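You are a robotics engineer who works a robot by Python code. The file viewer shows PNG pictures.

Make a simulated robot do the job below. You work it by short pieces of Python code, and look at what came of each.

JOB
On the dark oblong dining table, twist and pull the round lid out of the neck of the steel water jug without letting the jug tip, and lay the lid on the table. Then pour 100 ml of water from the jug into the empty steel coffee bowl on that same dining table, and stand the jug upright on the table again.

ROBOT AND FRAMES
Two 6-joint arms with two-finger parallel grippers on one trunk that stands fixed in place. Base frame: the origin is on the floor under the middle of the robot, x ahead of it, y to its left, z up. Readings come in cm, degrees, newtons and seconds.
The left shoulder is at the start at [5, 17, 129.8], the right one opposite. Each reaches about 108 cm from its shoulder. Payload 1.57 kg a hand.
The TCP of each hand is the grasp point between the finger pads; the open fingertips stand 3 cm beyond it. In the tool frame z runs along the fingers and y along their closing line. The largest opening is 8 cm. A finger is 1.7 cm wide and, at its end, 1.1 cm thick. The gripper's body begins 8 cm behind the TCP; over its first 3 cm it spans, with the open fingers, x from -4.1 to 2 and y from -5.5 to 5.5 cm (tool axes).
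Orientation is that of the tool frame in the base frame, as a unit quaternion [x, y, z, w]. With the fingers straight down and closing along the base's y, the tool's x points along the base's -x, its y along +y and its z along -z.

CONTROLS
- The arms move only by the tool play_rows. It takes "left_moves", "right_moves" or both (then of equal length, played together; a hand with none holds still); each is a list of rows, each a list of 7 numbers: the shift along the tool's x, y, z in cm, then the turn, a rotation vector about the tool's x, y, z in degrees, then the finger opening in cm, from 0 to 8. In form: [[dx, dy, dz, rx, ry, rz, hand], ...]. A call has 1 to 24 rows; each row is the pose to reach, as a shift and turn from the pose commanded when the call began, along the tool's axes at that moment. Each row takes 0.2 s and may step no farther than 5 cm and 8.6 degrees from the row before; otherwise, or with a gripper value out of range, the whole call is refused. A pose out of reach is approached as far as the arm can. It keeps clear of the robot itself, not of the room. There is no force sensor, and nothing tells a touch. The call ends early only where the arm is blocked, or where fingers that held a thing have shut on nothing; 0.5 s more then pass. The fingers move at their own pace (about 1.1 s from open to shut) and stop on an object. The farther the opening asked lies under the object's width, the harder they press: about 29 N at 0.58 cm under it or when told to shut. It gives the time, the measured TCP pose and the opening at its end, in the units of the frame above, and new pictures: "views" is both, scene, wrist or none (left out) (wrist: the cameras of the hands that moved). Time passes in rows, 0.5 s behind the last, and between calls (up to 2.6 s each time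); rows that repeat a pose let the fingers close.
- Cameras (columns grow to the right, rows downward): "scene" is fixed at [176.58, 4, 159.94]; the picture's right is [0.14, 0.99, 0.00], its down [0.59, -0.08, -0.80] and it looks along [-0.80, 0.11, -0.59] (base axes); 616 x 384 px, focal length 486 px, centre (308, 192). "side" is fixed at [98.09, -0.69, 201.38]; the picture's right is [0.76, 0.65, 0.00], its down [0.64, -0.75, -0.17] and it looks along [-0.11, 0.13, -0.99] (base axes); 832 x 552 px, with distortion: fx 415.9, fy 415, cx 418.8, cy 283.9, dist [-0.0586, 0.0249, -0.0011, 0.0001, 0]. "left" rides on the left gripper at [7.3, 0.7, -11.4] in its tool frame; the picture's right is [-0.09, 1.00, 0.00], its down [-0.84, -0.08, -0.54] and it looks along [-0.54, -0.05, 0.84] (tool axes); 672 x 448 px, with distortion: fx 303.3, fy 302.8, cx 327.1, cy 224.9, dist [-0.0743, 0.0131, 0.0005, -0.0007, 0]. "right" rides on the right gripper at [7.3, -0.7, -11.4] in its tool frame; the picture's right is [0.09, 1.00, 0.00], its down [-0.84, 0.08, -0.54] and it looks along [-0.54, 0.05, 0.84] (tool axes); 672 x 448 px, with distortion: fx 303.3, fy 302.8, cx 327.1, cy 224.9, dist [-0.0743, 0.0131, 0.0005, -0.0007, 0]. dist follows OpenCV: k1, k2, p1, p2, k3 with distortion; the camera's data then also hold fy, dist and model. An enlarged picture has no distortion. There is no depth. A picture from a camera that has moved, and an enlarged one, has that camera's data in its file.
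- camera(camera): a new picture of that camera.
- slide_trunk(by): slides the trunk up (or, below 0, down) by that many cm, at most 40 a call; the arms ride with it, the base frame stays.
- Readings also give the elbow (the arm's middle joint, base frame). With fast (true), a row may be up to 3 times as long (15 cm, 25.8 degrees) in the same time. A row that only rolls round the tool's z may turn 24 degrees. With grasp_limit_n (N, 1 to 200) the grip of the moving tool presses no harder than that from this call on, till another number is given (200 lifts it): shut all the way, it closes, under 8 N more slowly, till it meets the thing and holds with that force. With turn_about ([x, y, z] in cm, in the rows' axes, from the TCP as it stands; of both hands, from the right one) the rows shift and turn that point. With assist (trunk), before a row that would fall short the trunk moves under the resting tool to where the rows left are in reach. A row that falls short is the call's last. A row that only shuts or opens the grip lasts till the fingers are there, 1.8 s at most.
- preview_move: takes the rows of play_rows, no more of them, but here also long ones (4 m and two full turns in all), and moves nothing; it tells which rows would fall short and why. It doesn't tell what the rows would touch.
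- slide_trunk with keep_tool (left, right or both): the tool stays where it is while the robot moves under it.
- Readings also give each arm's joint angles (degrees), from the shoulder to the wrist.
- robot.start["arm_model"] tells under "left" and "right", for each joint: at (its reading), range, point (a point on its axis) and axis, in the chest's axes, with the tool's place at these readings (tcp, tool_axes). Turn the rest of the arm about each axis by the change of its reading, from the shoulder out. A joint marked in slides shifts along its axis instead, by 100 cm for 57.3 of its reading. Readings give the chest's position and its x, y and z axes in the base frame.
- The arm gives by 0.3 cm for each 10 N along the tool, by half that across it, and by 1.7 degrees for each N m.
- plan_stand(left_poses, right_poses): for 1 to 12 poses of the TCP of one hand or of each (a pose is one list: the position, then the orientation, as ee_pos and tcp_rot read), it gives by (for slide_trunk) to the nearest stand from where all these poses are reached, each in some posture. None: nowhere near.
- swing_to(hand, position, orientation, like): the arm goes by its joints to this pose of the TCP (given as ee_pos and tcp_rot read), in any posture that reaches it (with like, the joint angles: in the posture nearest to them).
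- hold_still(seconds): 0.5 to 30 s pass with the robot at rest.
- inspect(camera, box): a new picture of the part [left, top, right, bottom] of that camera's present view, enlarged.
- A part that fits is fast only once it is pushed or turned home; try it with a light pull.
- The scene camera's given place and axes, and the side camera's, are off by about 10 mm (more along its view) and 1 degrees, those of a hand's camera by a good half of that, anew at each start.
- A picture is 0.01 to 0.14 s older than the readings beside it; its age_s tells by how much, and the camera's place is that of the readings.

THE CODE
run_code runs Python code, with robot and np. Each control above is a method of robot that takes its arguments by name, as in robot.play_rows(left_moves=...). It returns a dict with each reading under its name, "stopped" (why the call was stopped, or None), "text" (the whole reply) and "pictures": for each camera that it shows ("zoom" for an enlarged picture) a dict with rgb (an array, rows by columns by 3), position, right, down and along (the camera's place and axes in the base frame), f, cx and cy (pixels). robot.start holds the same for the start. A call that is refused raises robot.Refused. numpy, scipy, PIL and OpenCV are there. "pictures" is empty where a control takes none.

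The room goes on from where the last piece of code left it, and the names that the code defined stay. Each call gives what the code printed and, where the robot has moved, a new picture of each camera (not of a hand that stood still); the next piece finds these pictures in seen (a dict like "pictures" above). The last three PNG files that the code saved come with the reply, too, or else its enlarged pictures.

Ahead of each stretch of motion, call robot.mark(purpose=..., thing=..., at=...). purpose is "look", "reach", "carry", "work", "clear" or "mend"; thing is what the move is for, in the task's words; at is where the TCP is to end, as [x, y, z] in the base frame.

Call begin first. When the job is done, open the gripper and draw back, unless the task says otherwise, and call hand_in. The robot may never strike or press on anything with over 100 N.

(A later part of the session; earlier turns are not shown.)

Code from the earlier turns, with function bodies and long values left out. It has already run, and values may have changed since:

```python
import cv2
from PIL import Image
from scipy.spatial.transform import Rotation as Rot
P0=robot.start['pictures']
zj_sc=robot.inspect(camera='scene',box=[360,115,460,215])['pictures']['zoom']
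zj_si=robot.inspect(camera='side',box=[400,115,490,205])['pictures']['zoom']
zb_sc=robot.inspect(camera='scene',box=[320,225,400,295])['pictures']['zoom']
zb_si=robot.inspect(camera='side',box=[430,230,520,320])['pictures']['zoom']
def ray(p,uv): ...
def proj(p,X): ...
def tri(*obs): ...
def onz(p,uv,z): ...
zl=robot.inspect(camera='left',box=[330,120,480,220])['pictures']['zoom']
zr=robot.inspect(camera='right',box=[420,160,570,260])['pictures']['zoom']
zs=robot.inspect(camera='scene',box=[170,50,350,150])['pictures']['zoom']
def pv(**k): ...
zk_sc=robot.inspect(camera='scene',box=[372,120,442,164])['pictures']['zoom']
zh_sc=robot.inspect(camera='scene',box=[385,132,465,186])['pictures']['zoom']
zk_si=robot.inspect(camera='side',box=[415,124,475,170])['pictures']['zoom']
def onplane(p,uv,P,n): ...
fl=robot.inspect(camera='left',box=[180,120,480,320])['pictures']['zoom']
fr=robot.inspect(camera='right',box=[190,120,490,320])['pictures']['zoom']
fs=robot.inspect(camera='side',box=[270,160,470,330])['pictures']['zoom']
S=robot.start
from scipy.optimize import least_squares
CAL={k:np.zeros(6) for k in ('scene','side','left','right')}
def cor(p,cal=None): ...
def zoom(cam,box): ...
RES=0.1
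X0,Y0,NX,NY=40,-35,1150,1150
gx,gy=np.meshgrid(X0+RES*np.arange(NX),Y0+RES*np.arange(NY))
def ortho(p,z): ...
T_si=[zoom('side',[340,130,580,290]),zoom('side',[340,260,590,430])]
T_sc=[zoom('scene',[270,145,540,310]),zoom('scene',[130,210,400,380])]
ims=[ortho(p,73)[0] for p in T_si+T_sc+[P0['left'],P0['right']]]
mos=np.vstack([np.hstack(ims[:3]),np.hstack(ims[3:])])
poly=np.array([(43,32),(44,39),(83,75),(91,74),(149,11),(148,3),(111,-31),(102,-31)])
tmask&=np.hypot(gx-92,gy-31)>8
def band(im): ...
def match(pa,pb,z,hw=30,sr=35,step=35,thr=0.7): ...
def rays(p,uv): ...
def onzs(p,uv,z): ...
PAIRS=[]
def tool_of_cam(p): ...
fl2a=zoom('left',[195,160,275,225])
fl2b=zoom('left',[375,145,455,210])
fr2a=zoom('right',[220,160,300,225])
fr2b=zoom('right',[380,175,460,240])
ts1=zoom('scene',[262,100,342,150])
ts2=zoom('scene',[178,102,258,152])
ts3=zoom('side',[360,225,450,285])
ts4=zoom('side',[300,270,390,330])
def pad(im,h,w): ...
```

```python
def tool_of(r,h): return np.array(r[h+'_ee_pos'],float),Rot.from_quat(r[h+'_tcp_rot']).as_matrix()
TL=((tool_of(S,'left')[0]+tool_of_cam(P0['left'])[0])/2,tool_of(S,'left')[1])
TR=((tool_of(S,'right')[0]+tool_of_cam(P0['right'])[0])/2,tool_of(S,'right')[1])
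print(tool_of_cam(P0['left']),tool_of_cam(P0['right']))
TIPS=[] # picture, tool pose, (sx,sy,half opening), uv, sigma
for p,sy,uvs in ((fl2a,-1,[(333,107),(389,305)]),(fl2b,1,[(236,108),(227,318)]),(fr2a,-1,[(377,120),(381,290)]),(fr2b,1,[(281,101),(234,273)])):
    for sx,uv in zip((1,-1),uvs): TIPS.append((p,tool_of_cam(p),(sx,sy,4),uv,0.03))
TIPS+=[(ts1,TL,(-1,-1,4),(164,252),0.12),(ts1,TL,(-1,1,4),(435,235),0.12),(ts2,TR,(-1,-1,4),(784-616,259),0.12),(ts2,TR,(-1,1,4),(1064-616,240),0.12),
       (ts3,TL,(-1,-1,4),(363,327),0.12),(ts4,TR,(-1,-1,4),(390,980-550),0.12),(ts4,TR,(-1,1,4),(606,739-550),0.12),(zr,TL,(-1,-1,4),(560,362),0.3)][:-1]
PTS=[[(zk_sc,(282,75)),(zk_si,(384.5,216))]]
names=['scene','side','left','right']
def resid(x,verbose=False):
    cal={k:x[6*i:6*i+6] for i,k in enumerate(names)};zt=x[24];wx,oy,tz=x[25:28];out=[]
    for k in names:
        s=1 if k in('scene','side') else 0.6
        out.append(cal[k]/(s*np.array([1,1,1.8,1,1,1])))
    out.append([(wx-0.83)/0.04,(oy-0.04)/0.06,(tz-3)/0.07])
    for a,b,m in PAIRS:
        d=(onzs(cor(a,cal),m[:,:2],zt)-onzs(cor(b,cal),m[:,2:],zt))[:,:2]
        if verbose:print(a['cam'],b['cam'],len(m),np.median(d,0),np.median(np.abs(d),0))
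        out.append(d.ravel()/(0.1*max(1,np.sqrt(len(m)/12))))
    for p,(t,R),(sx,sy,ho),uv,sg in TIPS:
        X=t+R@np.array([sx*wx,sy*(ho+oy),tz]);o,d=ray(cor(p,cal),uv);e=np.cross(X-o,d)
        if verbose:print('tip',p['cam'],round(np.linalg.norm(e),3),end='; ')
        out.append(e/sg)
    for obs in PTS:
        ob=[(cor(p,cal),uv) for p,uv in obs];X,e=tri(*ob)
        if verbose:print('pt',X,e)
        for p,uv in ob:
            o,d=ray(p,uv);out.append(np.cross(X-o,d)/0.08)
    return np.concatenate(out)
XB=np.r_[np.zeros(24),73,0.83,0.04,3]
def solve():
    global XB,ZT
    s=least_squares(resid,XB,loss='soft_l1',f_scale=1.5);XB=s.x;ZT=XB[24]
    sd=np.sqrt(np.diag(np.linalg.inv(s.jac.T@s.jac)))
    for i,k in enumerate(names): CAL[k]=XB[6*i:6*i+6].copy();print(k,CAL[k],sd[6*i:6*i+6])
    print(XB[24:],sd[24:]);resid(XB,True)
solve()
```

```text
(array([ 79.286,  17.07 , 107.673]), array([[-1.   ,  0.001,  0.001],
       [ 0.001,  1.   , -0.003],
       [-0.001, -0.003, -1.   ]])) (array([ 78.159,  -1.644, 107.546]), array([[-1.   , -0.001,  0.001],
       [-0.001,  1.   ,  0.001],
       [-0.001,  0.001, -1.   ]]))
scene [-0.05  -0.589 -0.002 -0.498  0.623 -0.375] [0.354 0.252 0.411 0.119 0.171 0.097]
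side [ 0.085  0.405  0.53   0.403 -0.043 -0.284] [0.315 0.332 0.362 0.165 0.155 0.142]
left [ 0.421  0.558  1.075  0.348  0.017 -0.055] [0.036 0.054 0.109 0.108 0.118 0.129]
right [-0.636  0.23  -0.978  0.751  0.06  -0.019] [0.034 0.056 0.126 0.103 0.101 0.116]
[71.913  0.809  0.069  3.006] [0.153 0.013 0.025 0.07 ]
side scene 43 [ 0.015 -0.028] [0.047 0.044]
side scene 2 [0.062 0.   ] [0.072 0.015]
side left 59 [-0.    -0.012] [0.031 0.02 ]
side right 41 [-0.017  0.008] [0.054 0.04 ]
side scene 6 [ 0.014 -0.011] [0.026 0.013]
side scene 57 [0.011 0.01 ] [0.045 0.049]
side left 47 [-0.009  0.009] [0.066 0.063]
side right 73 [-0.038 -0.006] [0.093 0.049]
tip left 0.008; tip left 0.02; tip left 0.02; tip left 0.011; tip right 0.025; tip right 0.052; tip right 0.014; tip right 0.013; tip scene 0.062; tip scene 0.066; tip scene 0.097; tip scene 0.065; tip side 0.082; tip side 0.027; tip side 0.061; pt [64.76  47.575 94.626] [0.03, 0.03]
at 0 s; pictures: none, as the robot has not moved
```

```python
K=tri((cor(zk_sc),(282,75)),(cor(zk_si),(384.5,216)))[0]
def circ(c,r,z,n=72):
    a=np.linspace(0,2*np.pi,n);return np.c_[c[0]+r*np.cos(a),c[1]+r*np.sin(a),np.full(n,z)]
def fitcirc(obs,x0,fixc=None):
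    def f(x):
        c=x[:2] if fixc is None else fixc
        return np.concatenate([np.hypot(*(onzs(cor(p),uv,x[2])[:,:2]-c).T)-x[3] for p,uv in obs]+[1e-4*(x-x0)])
    s=least_squares(f,np.array(x0,float));return s.x,np.abs(s.fun).max()
print('lid edge',fitcirc([(zk_si,[(152,285),(605,280),(385,490),(215,425),(545,425)]),(zk_sc,[(99,140),(448,170),(290,243),(170,215),(400,220)])],[*K[:2],91.5,5.4]))
print('jug rim',fitcirc([(zk_si,[(385,511),(240,466),(520,466)]),(zk_sc,[(97,175),(290,278),(170,254),(400,255),(437,212)])],[*K[:2],90.5,5.4],K[:2]))
print('jug base',fitcirc([(zj_si,[(375,458),(305,425),(445,432)]),(zj_sc,[(260,341),(205,325),(300,331)])],[*K[:2],72,4.5],K[:2]))
print('bowl rim',fitcirc([(zb_si,[(310,200),(513,204),(405,102),(415,302)]),(zb_sc,[(227,150),(458,166),(335,76),(350,240)]),(zr,[(284,275),(559,210),(475,124),(385,351)])],[93,31,76,5]))
print('bowl inner',fitcirc([(zb_si,[(329,203),(490,205),(406,127),(412,282)]),(zb_sc,[(251,155),(431,166),(338,97),(348,224)])],[93,31,76,4]))
print('bowl base',fitcirc([(zb_sc,[(335,277),(275,258),(400,262)]),(zr,[(385,114),(300,160),(274,215)])],[93,31,72,4]))
for z in (90,90.5):
    a=onz(cor(zk_si),(541,63),z);b=onz(cor(zk_si),(598,102),z);m=(a+b)/2-K
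    print(z,a,b,np.linalg.norm(a-b),np.degrees(np.arctan2(m[1],m[0])),np.hypot(m[0],m[1]))
HUV=[(286,77),(300,71),(318,69),(335,73),(346,83),(350,100),(346,135),(337,175),(327,215),(316,255),(303,292),(292,313),(275,331),(252,340),(228,345)]
def draw(p,curves,col=(0,255,0)):
    im=p['rgb'].copy()
    for c in curves:
        uv=proj(cor(p),c)-0.5
        cv2.polylines(im,[np.int32(np.clip(uv,-5000,5000)*16)],False,col,1,cv2.LINE_AA,4)
    return im
outs=[]
for azd in (90,93,96):
    az=np.radians(azd);h=np.array([np.cos(az),np.sin(az),0]);n=np.array([np.sin(az),-np.cos(az),0])
    E=np.array([onplane(cor(zh_sc),uv,K+0.87*n,n) for uv in HUV])
    if azd==93: print(np.c_[(E-K)@h,E[:,2]])
    outs.append(np.vstack([draw(zk_si,[E,E-1.74*n])[20:260,420:700],draw(zh_sc,[E,E-1.74*n])[:,150:430]]))
Image.fromarray(cv2.resize(np.hstack(outs),None,fx=1.6,fy=1.6,interpolation=cv2.INTER_CUBIC)).save('h.png')
```

```text
lid edge (array([64.86 , 47.509, 91.947,  5.457]), np.float64(0.13610352826226624))
jug rim (array([64.76 , 47.575, 90.518,  5.401]), np.float64(0.10080312365770183))
jug base (array([64.76 , 47.575, 72.27 ,  4.868]), np.float64(0.14315139644874986))
bowl rim (array([92.583, 31.689, 76.275,  5.197]), np.float64(0.10521664912017226))
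bowl inner (array([92.613, 31.62 , 76.111,  4.046]), np.float64(0.06446669117226822))
bowl base (array([92.534, 31.612, 72.693,  4.115]), np.float64(0.042610887678691256))
90 [63.556 55.365 90.   ] [65.292 55.491 90.   ] 1.7398381951427775 92.4524822745867 7.859816101880694
90.5 [63.713 55.111 90.5  ] [65.441 55.237 90.5  ] 1.7319862744550605 91.38099354119792 7.600752418107195
[[ 5.558 90.012]
 [ 6.107 90.228]
 [ 6.857 90.239]
 [ 7.613 89.976]
 [ 8.165 89.457]
 [ 8.476 88.638]
 [ 8.594 86.99 ]
 [ 8.536 85.098]
 [ 8.433 83.18 ]
 [ 8.285 81.237]
 [ 8.018 79.426]
 [ 7.703 78.407]
 [ 7.089 77.571]
 [ 6.129 77.234]
 [ 5.092 77.112]]
at 0 s; pictures: h.png
```

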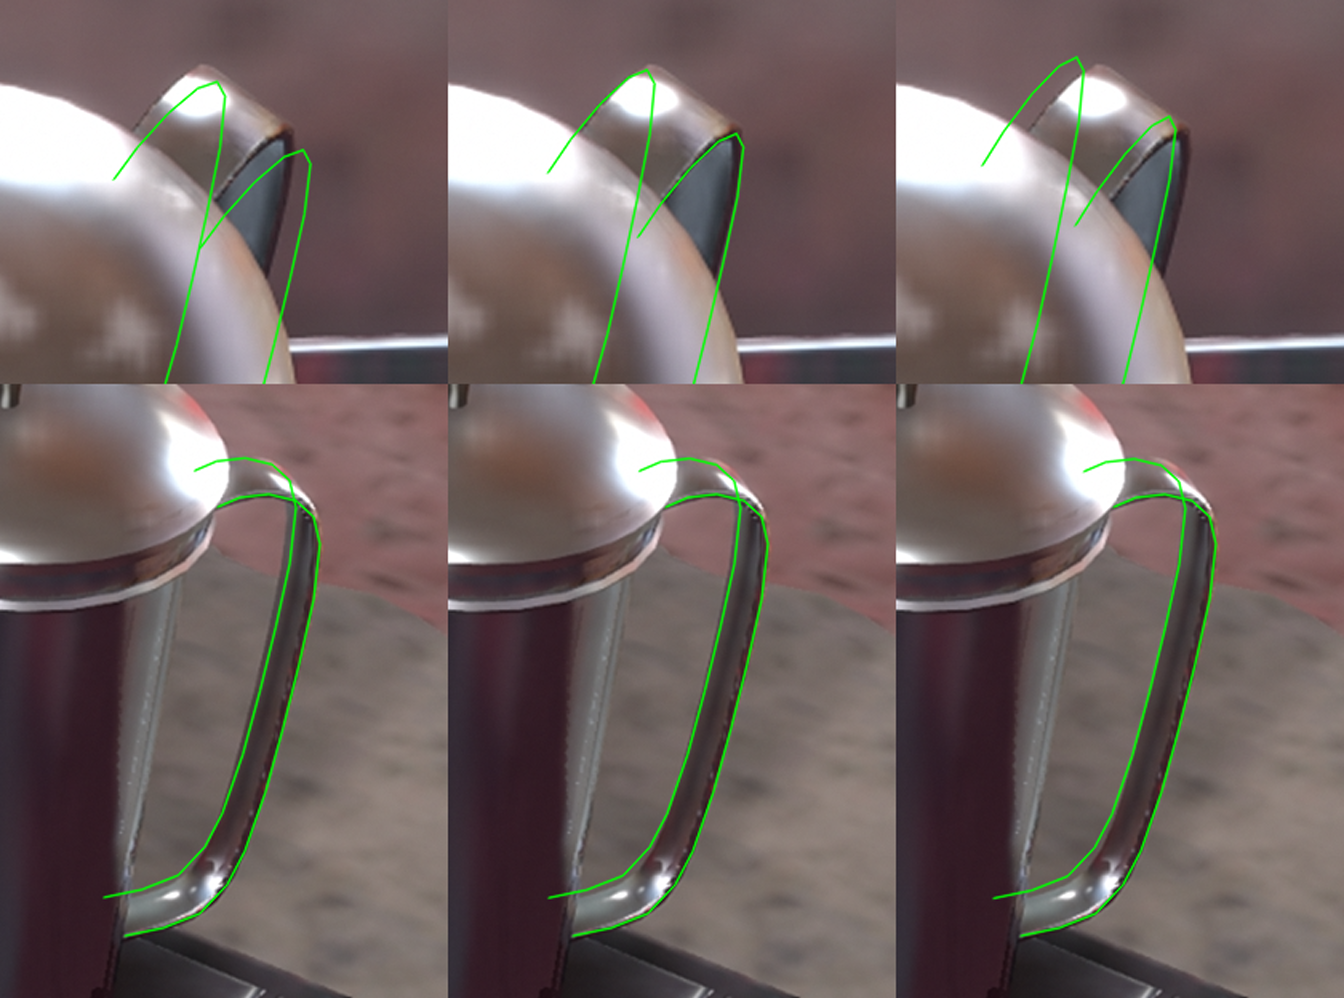

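```python
SH={'left':np.array([5.02,17.01]),'right':np.array([5.02,-16.99])};LT=22.0
RY90=Rot.from_euler('y',90,degrees=True).as_matrix()
def Rz(a):return Rot.from_euler('z',a,degrees=True).as_matrix()
def ori(psi,al,up=1):
    p,a=np.radians([psi,al]);z=np.array([np.cos(p)*np.cos(a),np.sin(p)*np.cos(a),-np.sin(a)])
    x=up*np.array([np.cos(p)*np.sin(a),np.sin(p)*np.sin(a),np.cos(a)]);return np.array([x,np.cross(z,x),z]).T
def ik(hn,p,R):
    w=p-LT*R[:,2];d=w[:2]-SH[hn];yaw=np.degrees(np.arctan2(d[1],d[0]))
    e=Rot.from_matrix(Rz(-yaw)@R@RY90.T).as_euler('XYX',degrees=True)
    return np.r_[yaw,np.hypot(*d),e,w[2]]
def fk(hn,q):
    R=Rz(q[0])@Rot.from_euler('XYX',q[2:5],degrees=True).as_matrix()@RY90
    w=np.r_[SH[hn]+q[1]*np.array([np.cos(np.radians(q[0])),np.sin(np.radians(q[0]))]),q[5]]
    return w+LT*R[:,2],R
def dirv(a):return np.array([np.cos(np.radians(a)),np.sin(np.radians(a)),0])
DOWN=np.diag([-1.,1,-1])
CMD={'left':(np.array([79.3,17.06,107.68]),DOWN.copy()),'right':(np.array([78.17,-1.76,107.68]),DOWN.copy())};GR={'left':8,'right':8}
def wz(hn='left'):p,R=CMD[hn];return (p-LT*R[:,2])[2]
def mkrows(hn,path):
    p0,R0=CMD[hn];rows=[];pp,Rp=p0,R0;ms=[0,0]
    for p,R,g in path:
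        rows.append([float(v) for v in np.r_[R0.T@(p-p0),Rot.from_matrix(R0.T@R).as_rotvec(degrees=True),g]])
        ms=np.maximum(ms,[np.linalg.norm(p-pp),np.degrees(Rot.from_matrix(Rp.T@R).magnitude())]);pp,Rp=p,R
    return rows,ms
def show(r):
    print('t',r['time_s'],'stopped',r['stopped'],'chest',r['chest position'])
    for hn in('left','right'):
        p,R=tool_of(r,hn);pc,Rc=CMD[hn]
        print(hn,p,'err',p-pc,'roterr',Rot.from_matrix(R@Rc.T).as_rotvec(degrees=True),'w',r[hn+'_gripper_width'],r[hn+'_joint angles'])
def play(left=None,right=None,go=False,**kw):
    global LAST
    a={}
    for hn,path in(('left',left),('right',right)):
        if path is not None:
            a[hn+'_moves'],ms=mkrows(hn,path)
            if not go:print(hn,len(path),'max step',ms,'end q',ik(hn,*path[-1][:2]))
    if not go:return pv(**a)
    r=robot.play_rows(**a,**kw);LAST=r
    for hn,path in(('left',left),('right',right)):
        if path is not None:CMD[hn]=(path[-1][0].copy(),path[-1][1].copy());GR[hn]=path[-1][2]
    show(r)
    if r['stopped'] or 'short' in r['text']:print(r['text'])
    return r
def trunk(by):
    global LAST
    r=robot.slide_trunk(by=float(by));LAST=r
    for hn in CMD:CMD[hn]=(CMD[hn][0]+[0,0,by],CMD[hn][1])
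    show(r);return r
def ease(n,ramp=0.25):
    t=(np.arange(n)+0.5)/n;v=np.minimum(1,np.minimum(t,1-t)/ramp);return np.cumsum(v)/v.sum()
def jpath(hn,p,R,g,n,ramp=0.25):
    q0=ik(hn,*CMD[hn]);q1=ik(hn,p,R);q1[5]=q0[5]
    return [(*fk(hn,q0+s*(q1-q0)),g) for s in ease(n,ramp)]
J=K.copy();J[2]=0;HAZ=93
def knob_pose(psi,al,zc,back=0):
    R=ori(psi,al,1);return J+[0,0,zc]-1.8*R[:,2]-back*dirv(psi),R
def handle_pose(al,w,rt=5.65):
    R=ori(HAZ+180,al,-1);tip=J+rt*dirv(HAZ)+[0,0,w+25*R[2,2]];return tip-3*R[:,2],R
for psi in(58,75,90):print('R',psi,ik('right',*knob_pose(psi,25,94.5)),ik('right',*knob_pose(psi,25,94.5,5)))
W1=ik('right',*knob_pose(58,25,94.5))[5]
for al in(62,65):print('L',al,ik('left',*handle_pose(al,W1)),ik('left',*handle_pose(al,W1,11)))
pl=jpath('left',*handle_pose(64,W1,11),5,24,0.2);pr=jpath('right',*knob_pose(58,25,94.5,5),4,24,0.15)
_=play(pl,pr)
```

```text
R 58 [ 43.766  66.895  27.802  28.54  149.026 104.558] [ 42.631  62.061  29.613  29.085 146.961 104.558]
R 75 [ 38.919  69.609  51.628  42.906 120.112 104.558] [ 36.348  65.634  53.256  44.945 117.853 104.558]
R 90 [ 35.742  73.604  60.122  58.034 106.918 104.558] [ 32.456  70.799  61.074  60.897 105.045 104.558]
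L 62 [ 39.169  75.882 -23.231 106.085 122.842 104.558] [ 42.297  79.158 -22.366 107.298 125.852 104.558]
L 65 [ 38.449  75.197 -20.8   104.188 122.832 104.558] [ 41.634  78.421 -20.014 105.299 125.919 104.558]
left 24 max step [2.418 5.026] end q [ 41.859  78.667 -20.797 105.964 125.911 129.68 ]
right 24 max step [2.596 7.58 ] end q [ 42.631  62.061  29.613  29.085 146.961 129.68 ]
every row is in reach
at 0 s; pictures: scene, side
```

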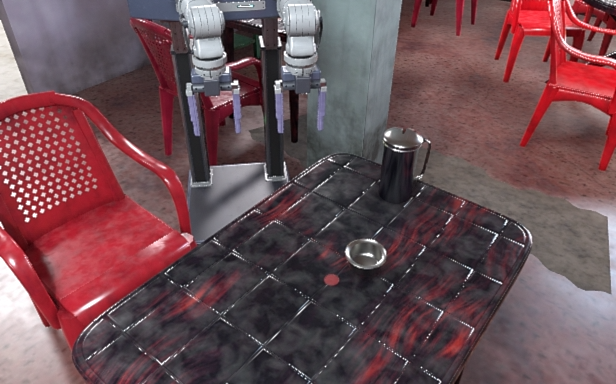

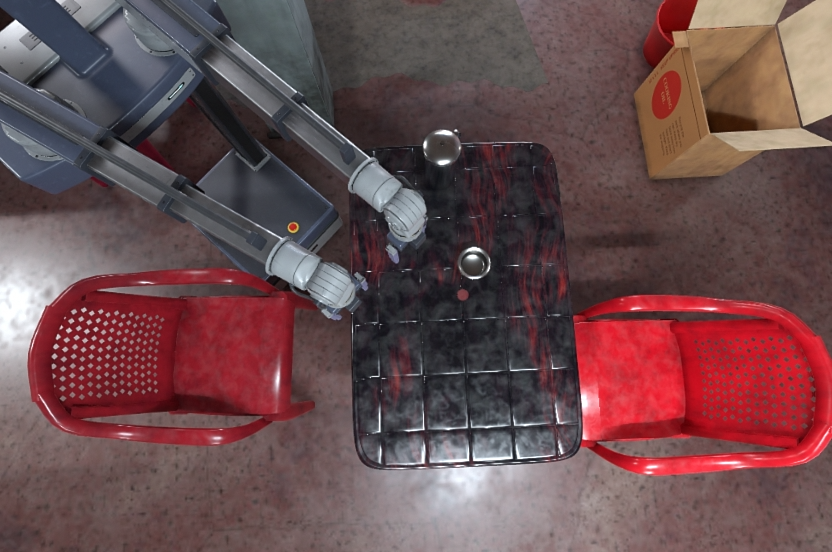

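```python
robot.mark(purpose='reach',thing='the handle of the steel water jug and the knob of its round lid',at=[float(v) for v in handle_pose(64,W1)[0]])
r1=play(pl,pr,go=True)
```

```text
t 5.9 stopped None chest [-0.01, 0.21, 129.63]
left [ 64.12  59.84 109.68] err [ 0.004 -0.033 -0.227] roterr [-0.067 -0.056  0.005] w 5.0 [41.8, 0.0, 11.9, 10.2, 20.9, -105.9, -125.9]
right [ 61.15  42.   120.37] err [-0.096  0.049 -0.012] roterr [ 0.006 -0.05   0.15 ] w 4.0 [-42.6, 0.0, 5.4, 7.2, 29.9, -29.0, 146.6]
at 6 s; pictures: scene, right, left, side
```

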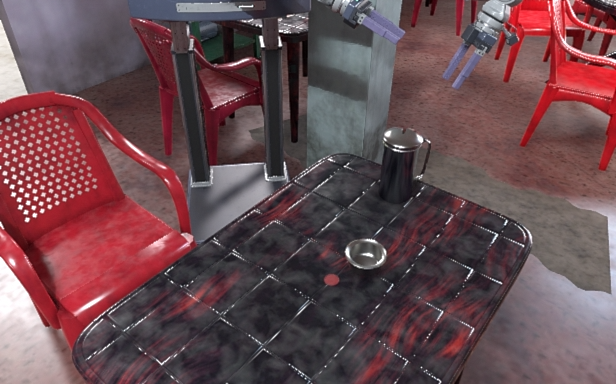

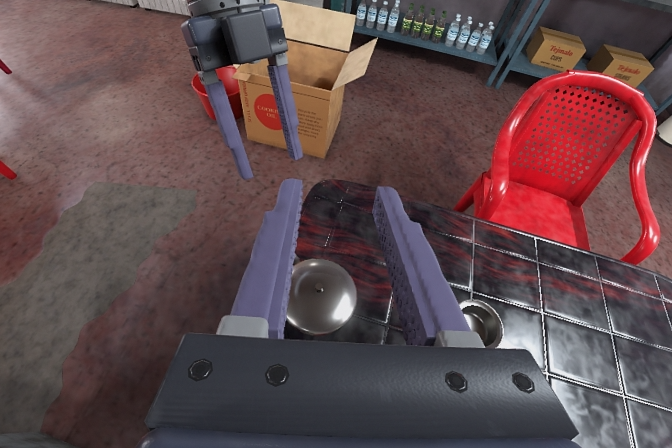

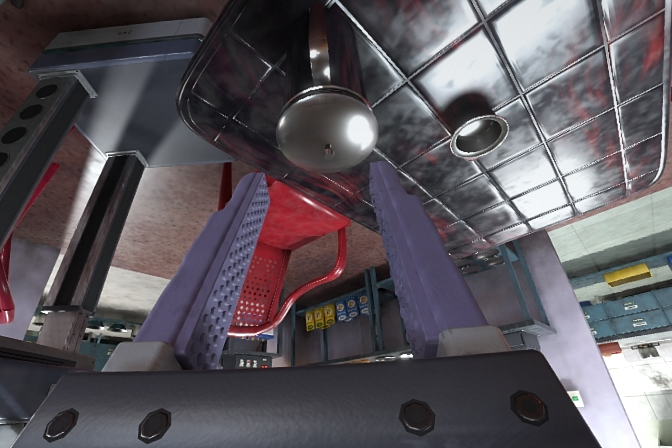

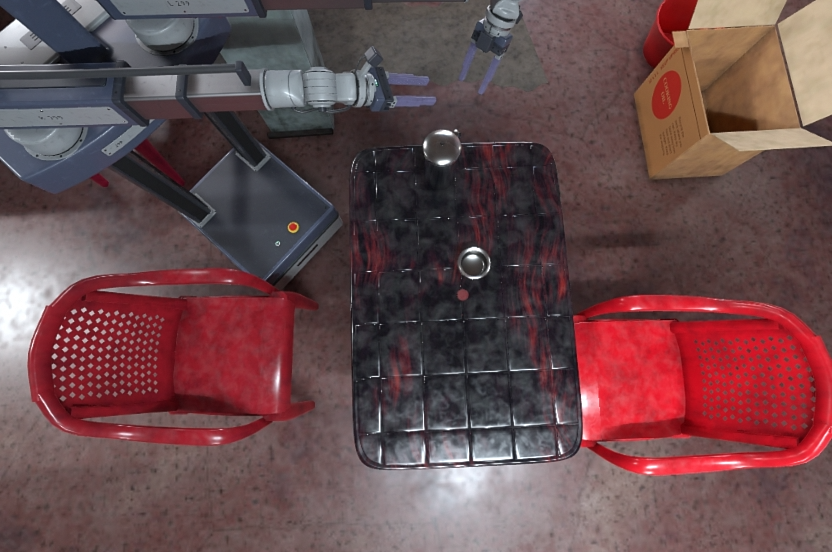

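```python
def grab():
    o={}
    for k,p in seen.items():
        if k in CAL: p=dict(p);p['cam']=k;o[k]=p
    return o
P1=grab()
k1l=zoom('left',[235,70,425,200]);k1r=zoom('right',[270,250,390,340]);t1r=zoom('right',[275,160,405,240])
az=np.radians(93);h=dirv(93);n=dirv(3)
E=np.array([onplane(cor(zh_sc),uv,K+0.87*n,n) for uv in HUV])
def jugmodel():return [circ(K,0.52,K[2]),circ(K,5.45,91.9),circ(K,5.4,90.55),E,E-1.74*n]
Image.fromarray(np.vstack([np.hstack([draw(k1l,jugmodel()),draw(k1r,jugmodel())]),np.hstack([k1l['rgb'],t1r['rgb']])])).save('a.png')
print(proj(cor(k1l),K),proj(cor(k1r),K))
```

```text
[[329.2   301.993]] [[276.133 186.787]]
at 6 s; pictures: a.png
```

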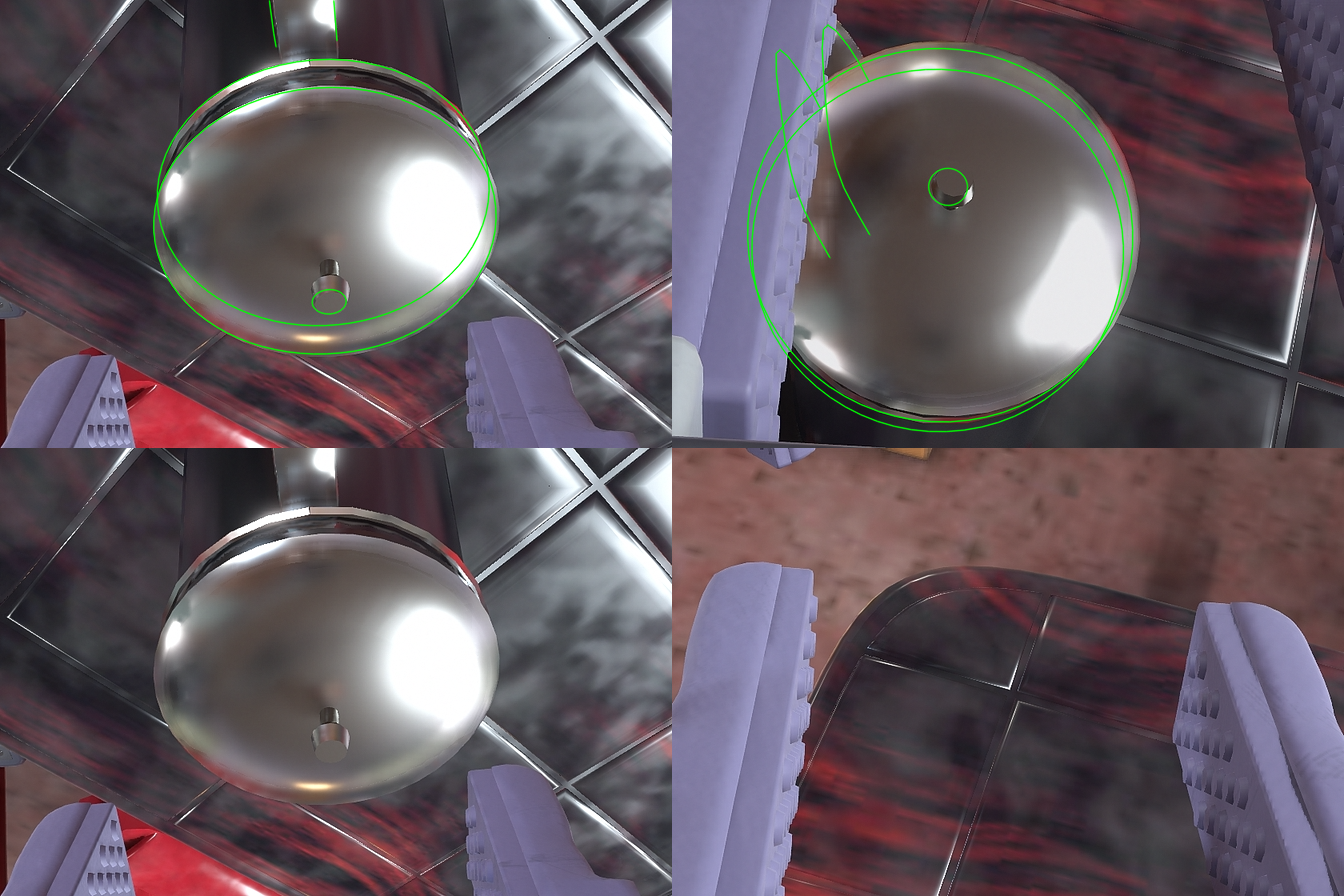

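```python
PTS[0]+=[(k1l,(331,302.5)),(k1r,(278.5,183))]
TIPS+=[(k1l,tool_of_cam(k1l),(1,-1,2.5),(115,355),0.03),(k1l,tool_of_cam(k1l),(1,1,2.5),(469,321),0.03),
       (t1r,tool_of_cam(t1r),(1,-1,2),(141,121),0.03),(t1r,tool_of_cam(t1r),(1,1,2),(527,154),0.03),(t1r,tool_of_cam(t1r),(-1,1,2),(502,296),0.05)]
T1=zoom('side',[340,130,580,290])
for b in (P1['left'],P1['right'],T_sc[0]):
    m=match(T1,b,ZT,sr=12);print(len(m));PAIRS.append((T1,b,m))
solve()
K=tri(*[(cor(p),uv) for p,uv in PTS[0]])[0];J=K*[1,1,0]
W1=K[2]-0.15+23.8*np.sin(np.radians(24));print(W1)
r2=trunk(W1-wz())
```

```text
4
16
60
scene [-0.267 -0.598 -0.46  -0.509  0.741 -0.312] [0.266 0.188 0.188 0.084 0.127 0.045]
side [ 0.043  0.327  0.105  0.348  0.014 -0.14 ] [0.26  0.246 0.18  0.115 0.117 0.067]
left [0.409 0.545 1.015 0.208 0.024 0.115] [0.022 0.04  0.068 0.055 0.047 0.071]
right [-0.616  0.207 -1.078  0.651 -0.032  0.143] [0.021 0.044 0.084 0.06  0.052 0.063]
[71.921  0.819  0.082  2.976] [0.063 0.011 0.017 0.053]
side scene 43 [ 0.023 -0.022] [0.055 0.044]
side scene 2 [0.059 0.01 ] [0.076 0.015]
side left 59 [ 0.011 -0.01 ] [0.028 0.027]
side right 41 [-0.034  0.021] [0.061 0.036]
side scene 6 [ 0.007 -0.003] [0.024 0.013]
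side scene 57 [0.002 0.013] [0.046 0.052]
side left 47 [-0.007 -0.007] [0.061 0.057]
side right 73 [-0.042 -0.013] [0.092 0.051]
side left 4 [ 0.047 -0.026] [0.047 0.099]
side right 16 [-0.024 -0.009] [0.063 0.049]
side scene 60 [ 0.    -0.008] [0.05  0.056]
tip left 0.008; tip left 0.01; tip left 0.014; tip left 0.023; tip right 0.012; tip right 0.085; tip right 0.016; tip right 0.006; tip scene 0.058; tip scene 0.046; tip scene 0.04; tip scene 0.033; tip side 0.046; tip side 0.014; tip side 0.061; tip left 0.018; tip left 0.02; tip right 0.009; tip right 0.007; tip right 0.127; pt [64.833 47.665 94.717] [0.06, 0.1, 0.07, 0.11]
104.24731578661252
t 9.4 stopped None chest [-0.02, 0.06, 104.33]
left [64.1  59.99 84.45] err [-0.016  0.117 -0.024] roterr [-0.067 -0.056  0.005] w 5.0 [41.9, 0.0, 11.9, 10.2, 20.8, -105.8, -125.9]
right [61.1  41.91 94.93] err [-0.146 -0.041 -0.02 ] roterr [-0.079 -0.097  0.096] w 4.0 [-42.6, 0.0, 5.4, 7.2, 29.8, -29.1, 146.7]
at 9 s; pictures: scene, right, left, side, 042_zoom.png
```

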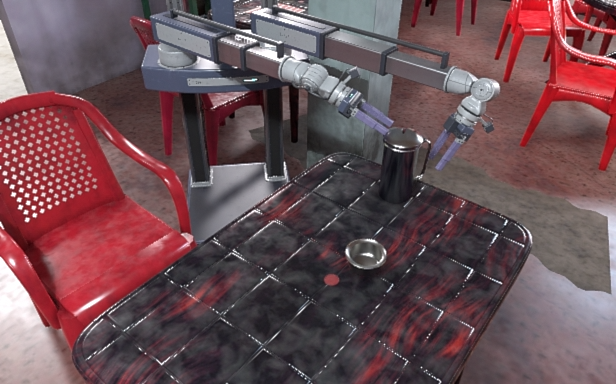

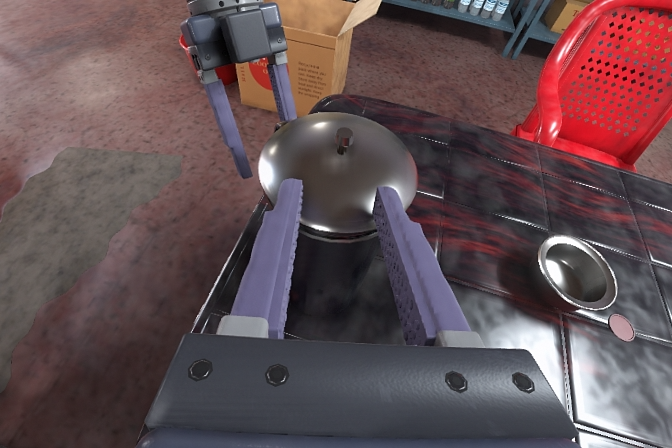

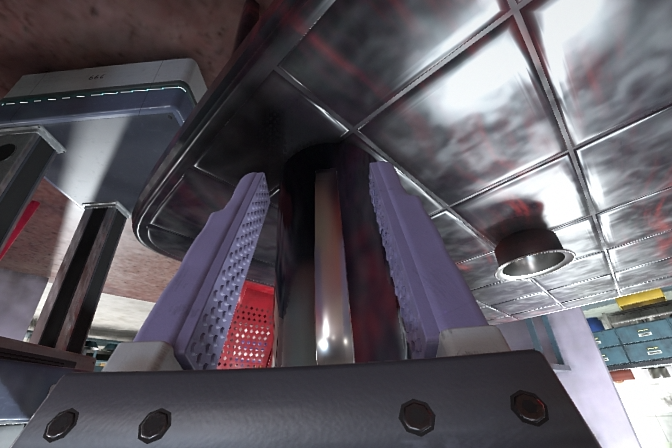

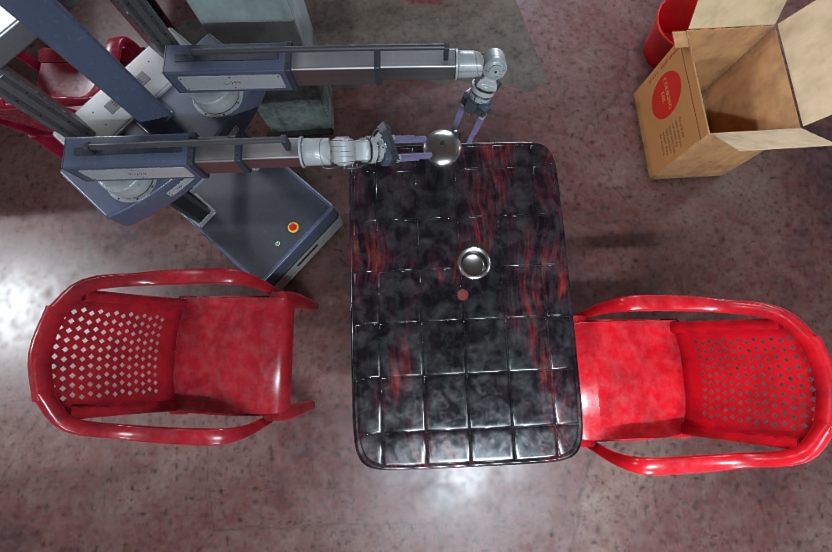

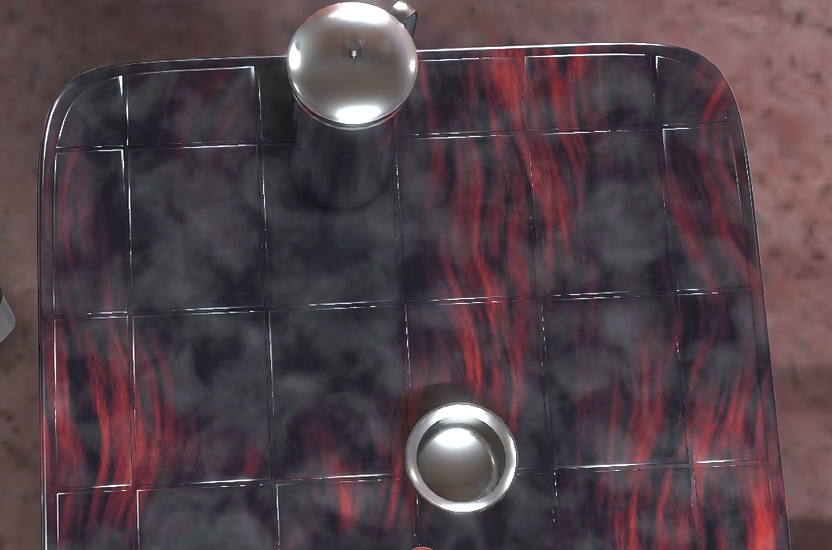

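```python
P2=grab()
k2r=zoom('right',[250,100,430,240]);k2l=zoom('left',[220,130,440,380]);k2s=zoom('scene',[365,112,465,182]);k2t=zoom('side',[395,105,495,175])
def fingers(p,R,g,L=10):
    o=[]
    for sy in(-1,1):
        o.append(np.array([[0.83,sy*g/2,3-L],[0.83,sy*g/2,3],[-0.83,sy*g/2,3],[-0.83,sy*g/2,3-L]])@R.T+p)
    return o
E=np.array([onplane(cor(zh_sc),uv,K+0.87*n,n) for uv in HUV])
def jugmodel():return [circ(K,0.49,K[2]),circ(K,0.3,K[2]-1.55),circ(K,5.45,K[2]-2.72),circ(K,5.4,K[2]-4.07),circ(K,4.72,ZT+0.4),E,E-1.74*n]
M=jugmodel()+fingers(*CMD['left'],5.1)+fingers(*CMD['right'],4.1)
def gam(im,g=0.55):return (255*(im/255.)**g).astype(np.uint8)
Image.fromarray(np.hstack([draw(k2r,M),gam(draw(k2l,M))])).save('a.png')
Image.fromarray(np.hstack([pad(draw(k2s,M),550,616),draw(k2t,M)])).save('b.png')
```

```text
at 9 s; pictures: a.png, b.png
```

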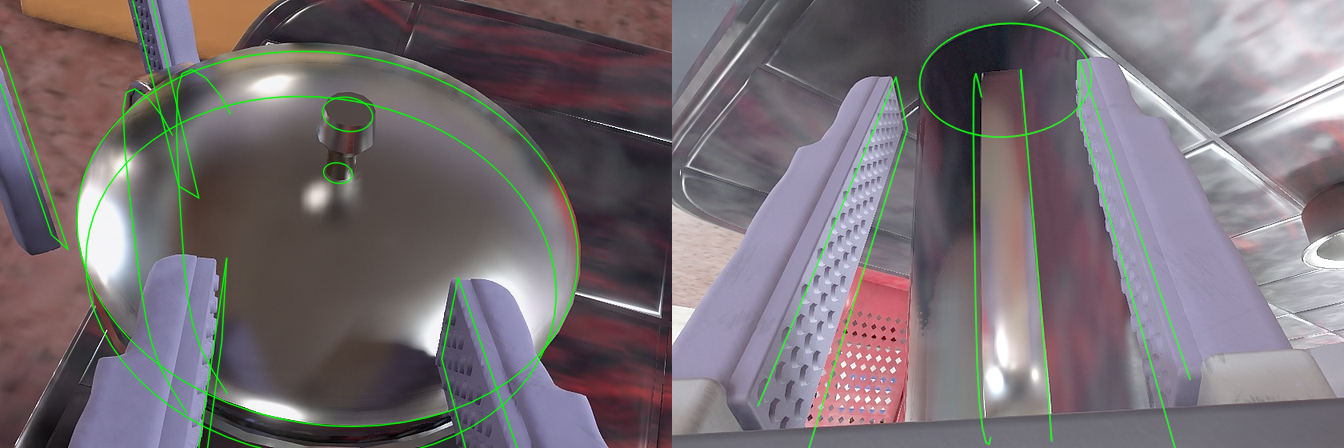

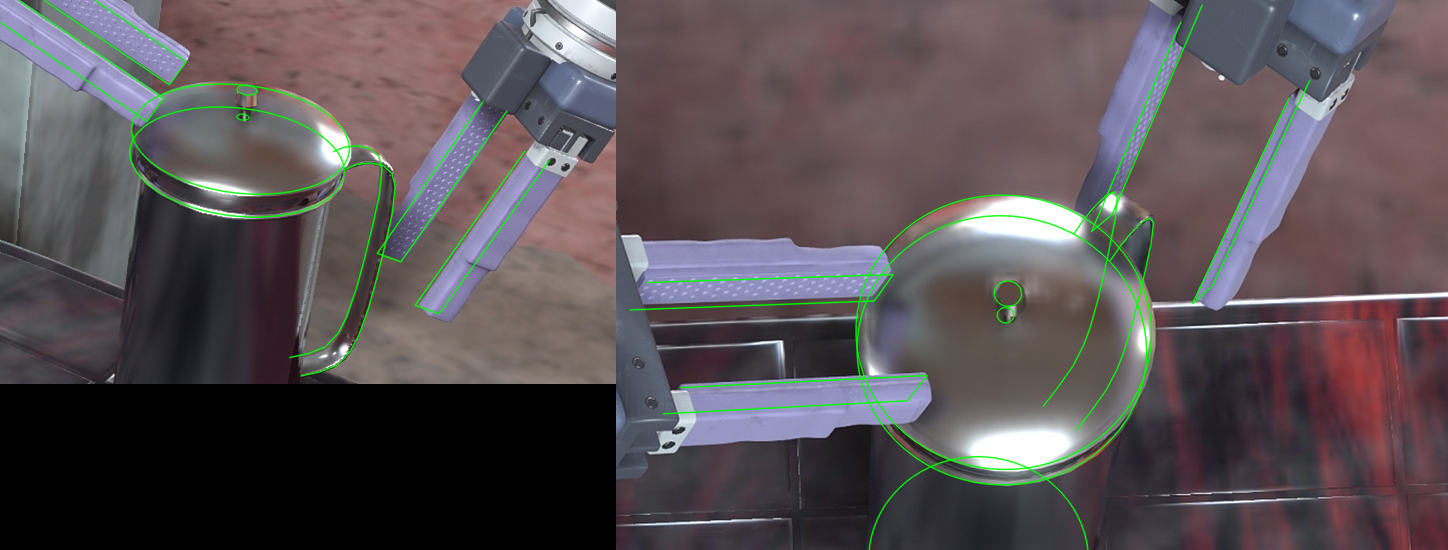

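```python
HAZ=92.6
def knob_pose2(psi,al,c=None):
    c=J if c is None else c
    R=ori(psi,al,1);return np.r_[c[:2],wz('right')+23.8*R[2,2]]-1.8*R[:,2],R
def cpath(hn,p,R,g,n,ramp=0.3,fr=1.0):
    # straight TCP line in plan view, wrist height held
    p0,R0=CMD[hn];w=wz(hn);rv=Rot.from_matrix(R0.T@R).as_rotvec();out=[]
    for s in ease(n,ramp):
        Ri=R0@Rot.from_rotvec(min(1,s/fr)*rv).as_matrix();pi=p0+s*(p-p0);pi[2]=w+LT*Ri[2,2];out.append((pi,Ri,g))
    return out
pl=cpath('left',*handle_pose(64,wz()),3.2,7);pr=cpath('right',*knob_pose2(58,24),2.8,7,fr=0.4)
_=play(pl,pr)
robot.mark(purpose='reach',thing='the handle of the steel water jug and the knob of its round lid',at=[float(v) for v in pr[-1][0]])
r3=play(pl,pr,go=True)
k3r=zoom('right',[270,140,410,260]);k3l=zoom('left',[220,130,440,380]);k3s=zoom('scene',[365,112,465,182]);k3t=zoom('side',[395,105,495,175])
Image.fromarray(np.hstack([k3r['rgb'],gam(k3l['rgb'])])).save('a.png')
Image.fromarray(np.hstack([pad(k3s['rgb'],550,616),k3t['rgb']])).save('b.png')
```

```text
left 7 max step [1.074 0.082] end q [ 38.659  75.633 -21.519 104.954 123.202 104.247]
right 7 max step [1.055 0.51 ] end q [ 43.742  66.844  28.95   27.699 148.004 104.247]
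every row is in reach
t 11.3 stopped None chest [-0.02, 0.06, 104.32]
left [64.52 54.69 84.38] err [ 0.002  0.067 -0.094] roterr [-0.087  0.01  -0.024] w 3.19 [38.6, 0.0, 11.0, 9.4, 21.5, -104.9, -123.3]
right [63.88 46.19 95.26] err [-0.082 -0.081 -0.039] roterr [ 0.066 -0.181  0.006] w 2.81 [-43.7, 0.0, 6.8, 8.5, 29.0, -27.6, 147.8]
at 11 s; pictures: scene, right, left, side, a.png, b.png
```

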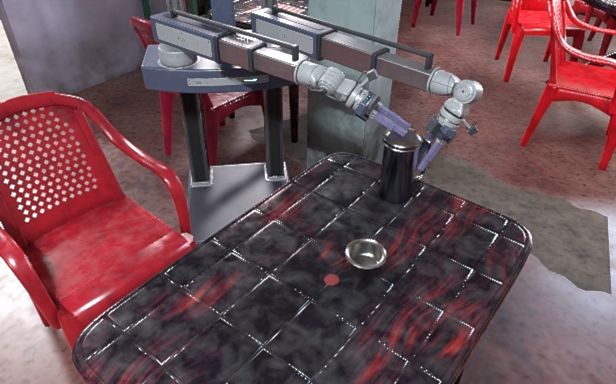

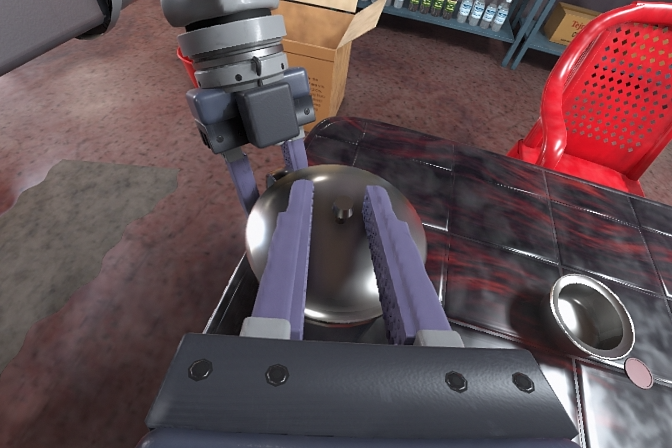

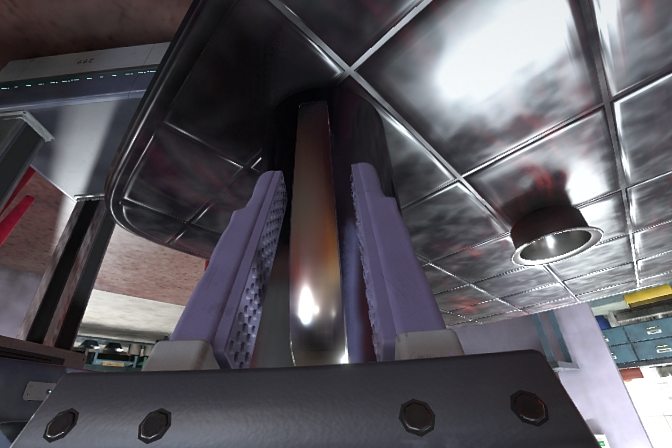

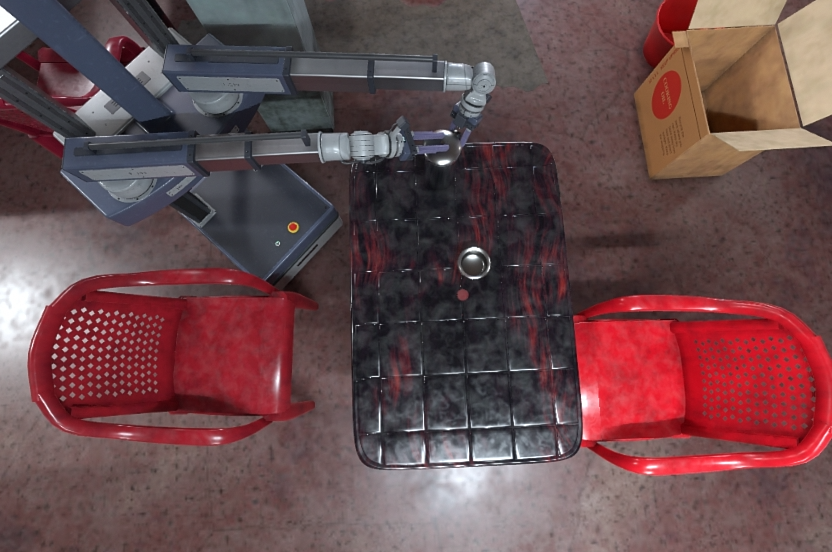

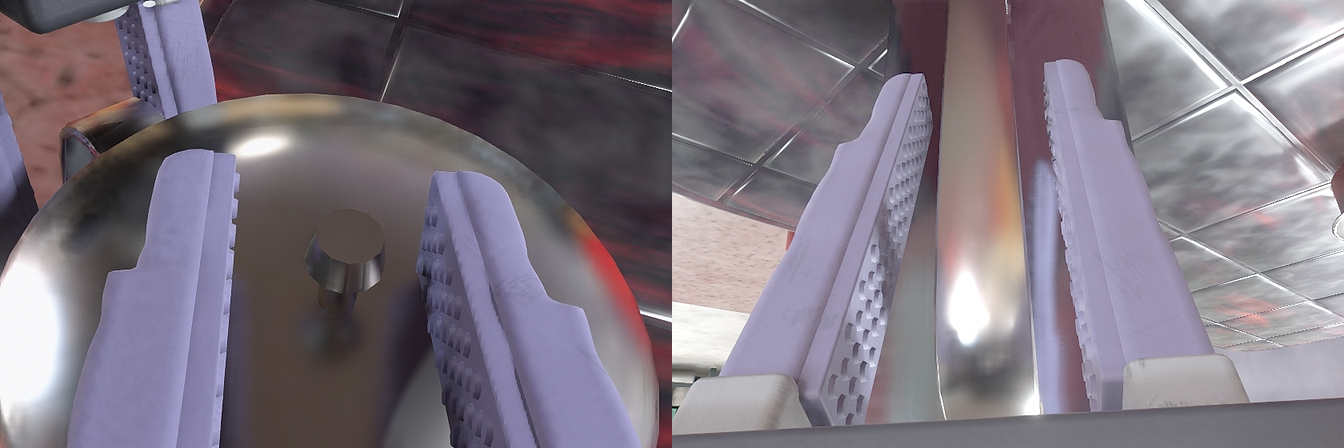

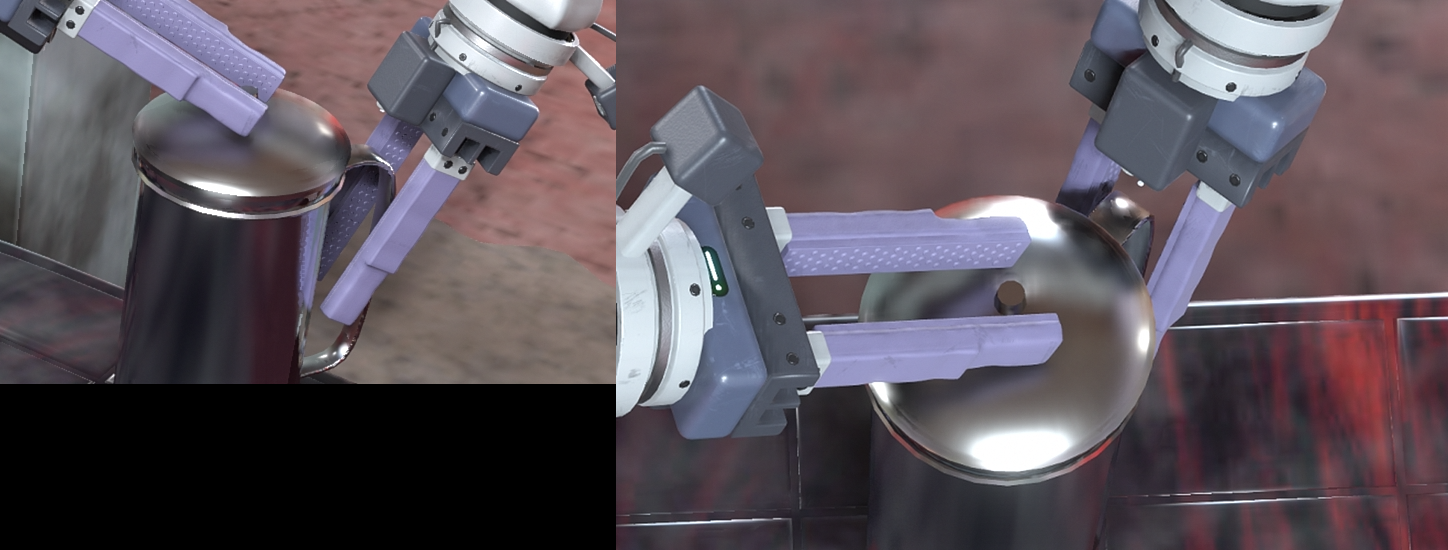

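```python
pR,RR=CMD['right'];pL,RL=CMD['left']
pR2=pR+0.19*RR[:,1]
r4=play([(pL,RL,0)]*3,[(pR2,RR,0)]*3,go=True)
def look4(tag=''):
    a=zoom('right',[240,140,440,340]);b=zoom('left',[220,80,440,380]);c=zoom('scene',[355,112,475,208]);d=zoom('side',[395,105,495,195])
    Image.fromarray(np.hstack([a['rgb'],gam(b['rgb'])])).save('a.png')
    Image.fromarray(np.hstack([pad(c['rgb'],550,616),d['rgb']])).save('b.png')
    return a,b,c,d
V4=look4()
```

```text
t 12.4 stopped None chest [-0.01, 0.07, 104.29]
left [64.44 54.68 84.28] err [-0.078  0.057 -0.194] roterr [-0.087  0.01  -0.024] w 1.68 [38.7, 0.0, 11.0, 9.4, 21.6, -105.0, -123.3]
right [64.01 46.03 95.22] err [-0.113 -0.14  -0.079] roterr [ 0.097 -0.236  0.052] w 1.04 [-43.6, 0.0, 6.7, 8.5, 29.4, -27.6, 147.4]
at 12 s; pictures: scene, right, left, side, a.png, b.png
```

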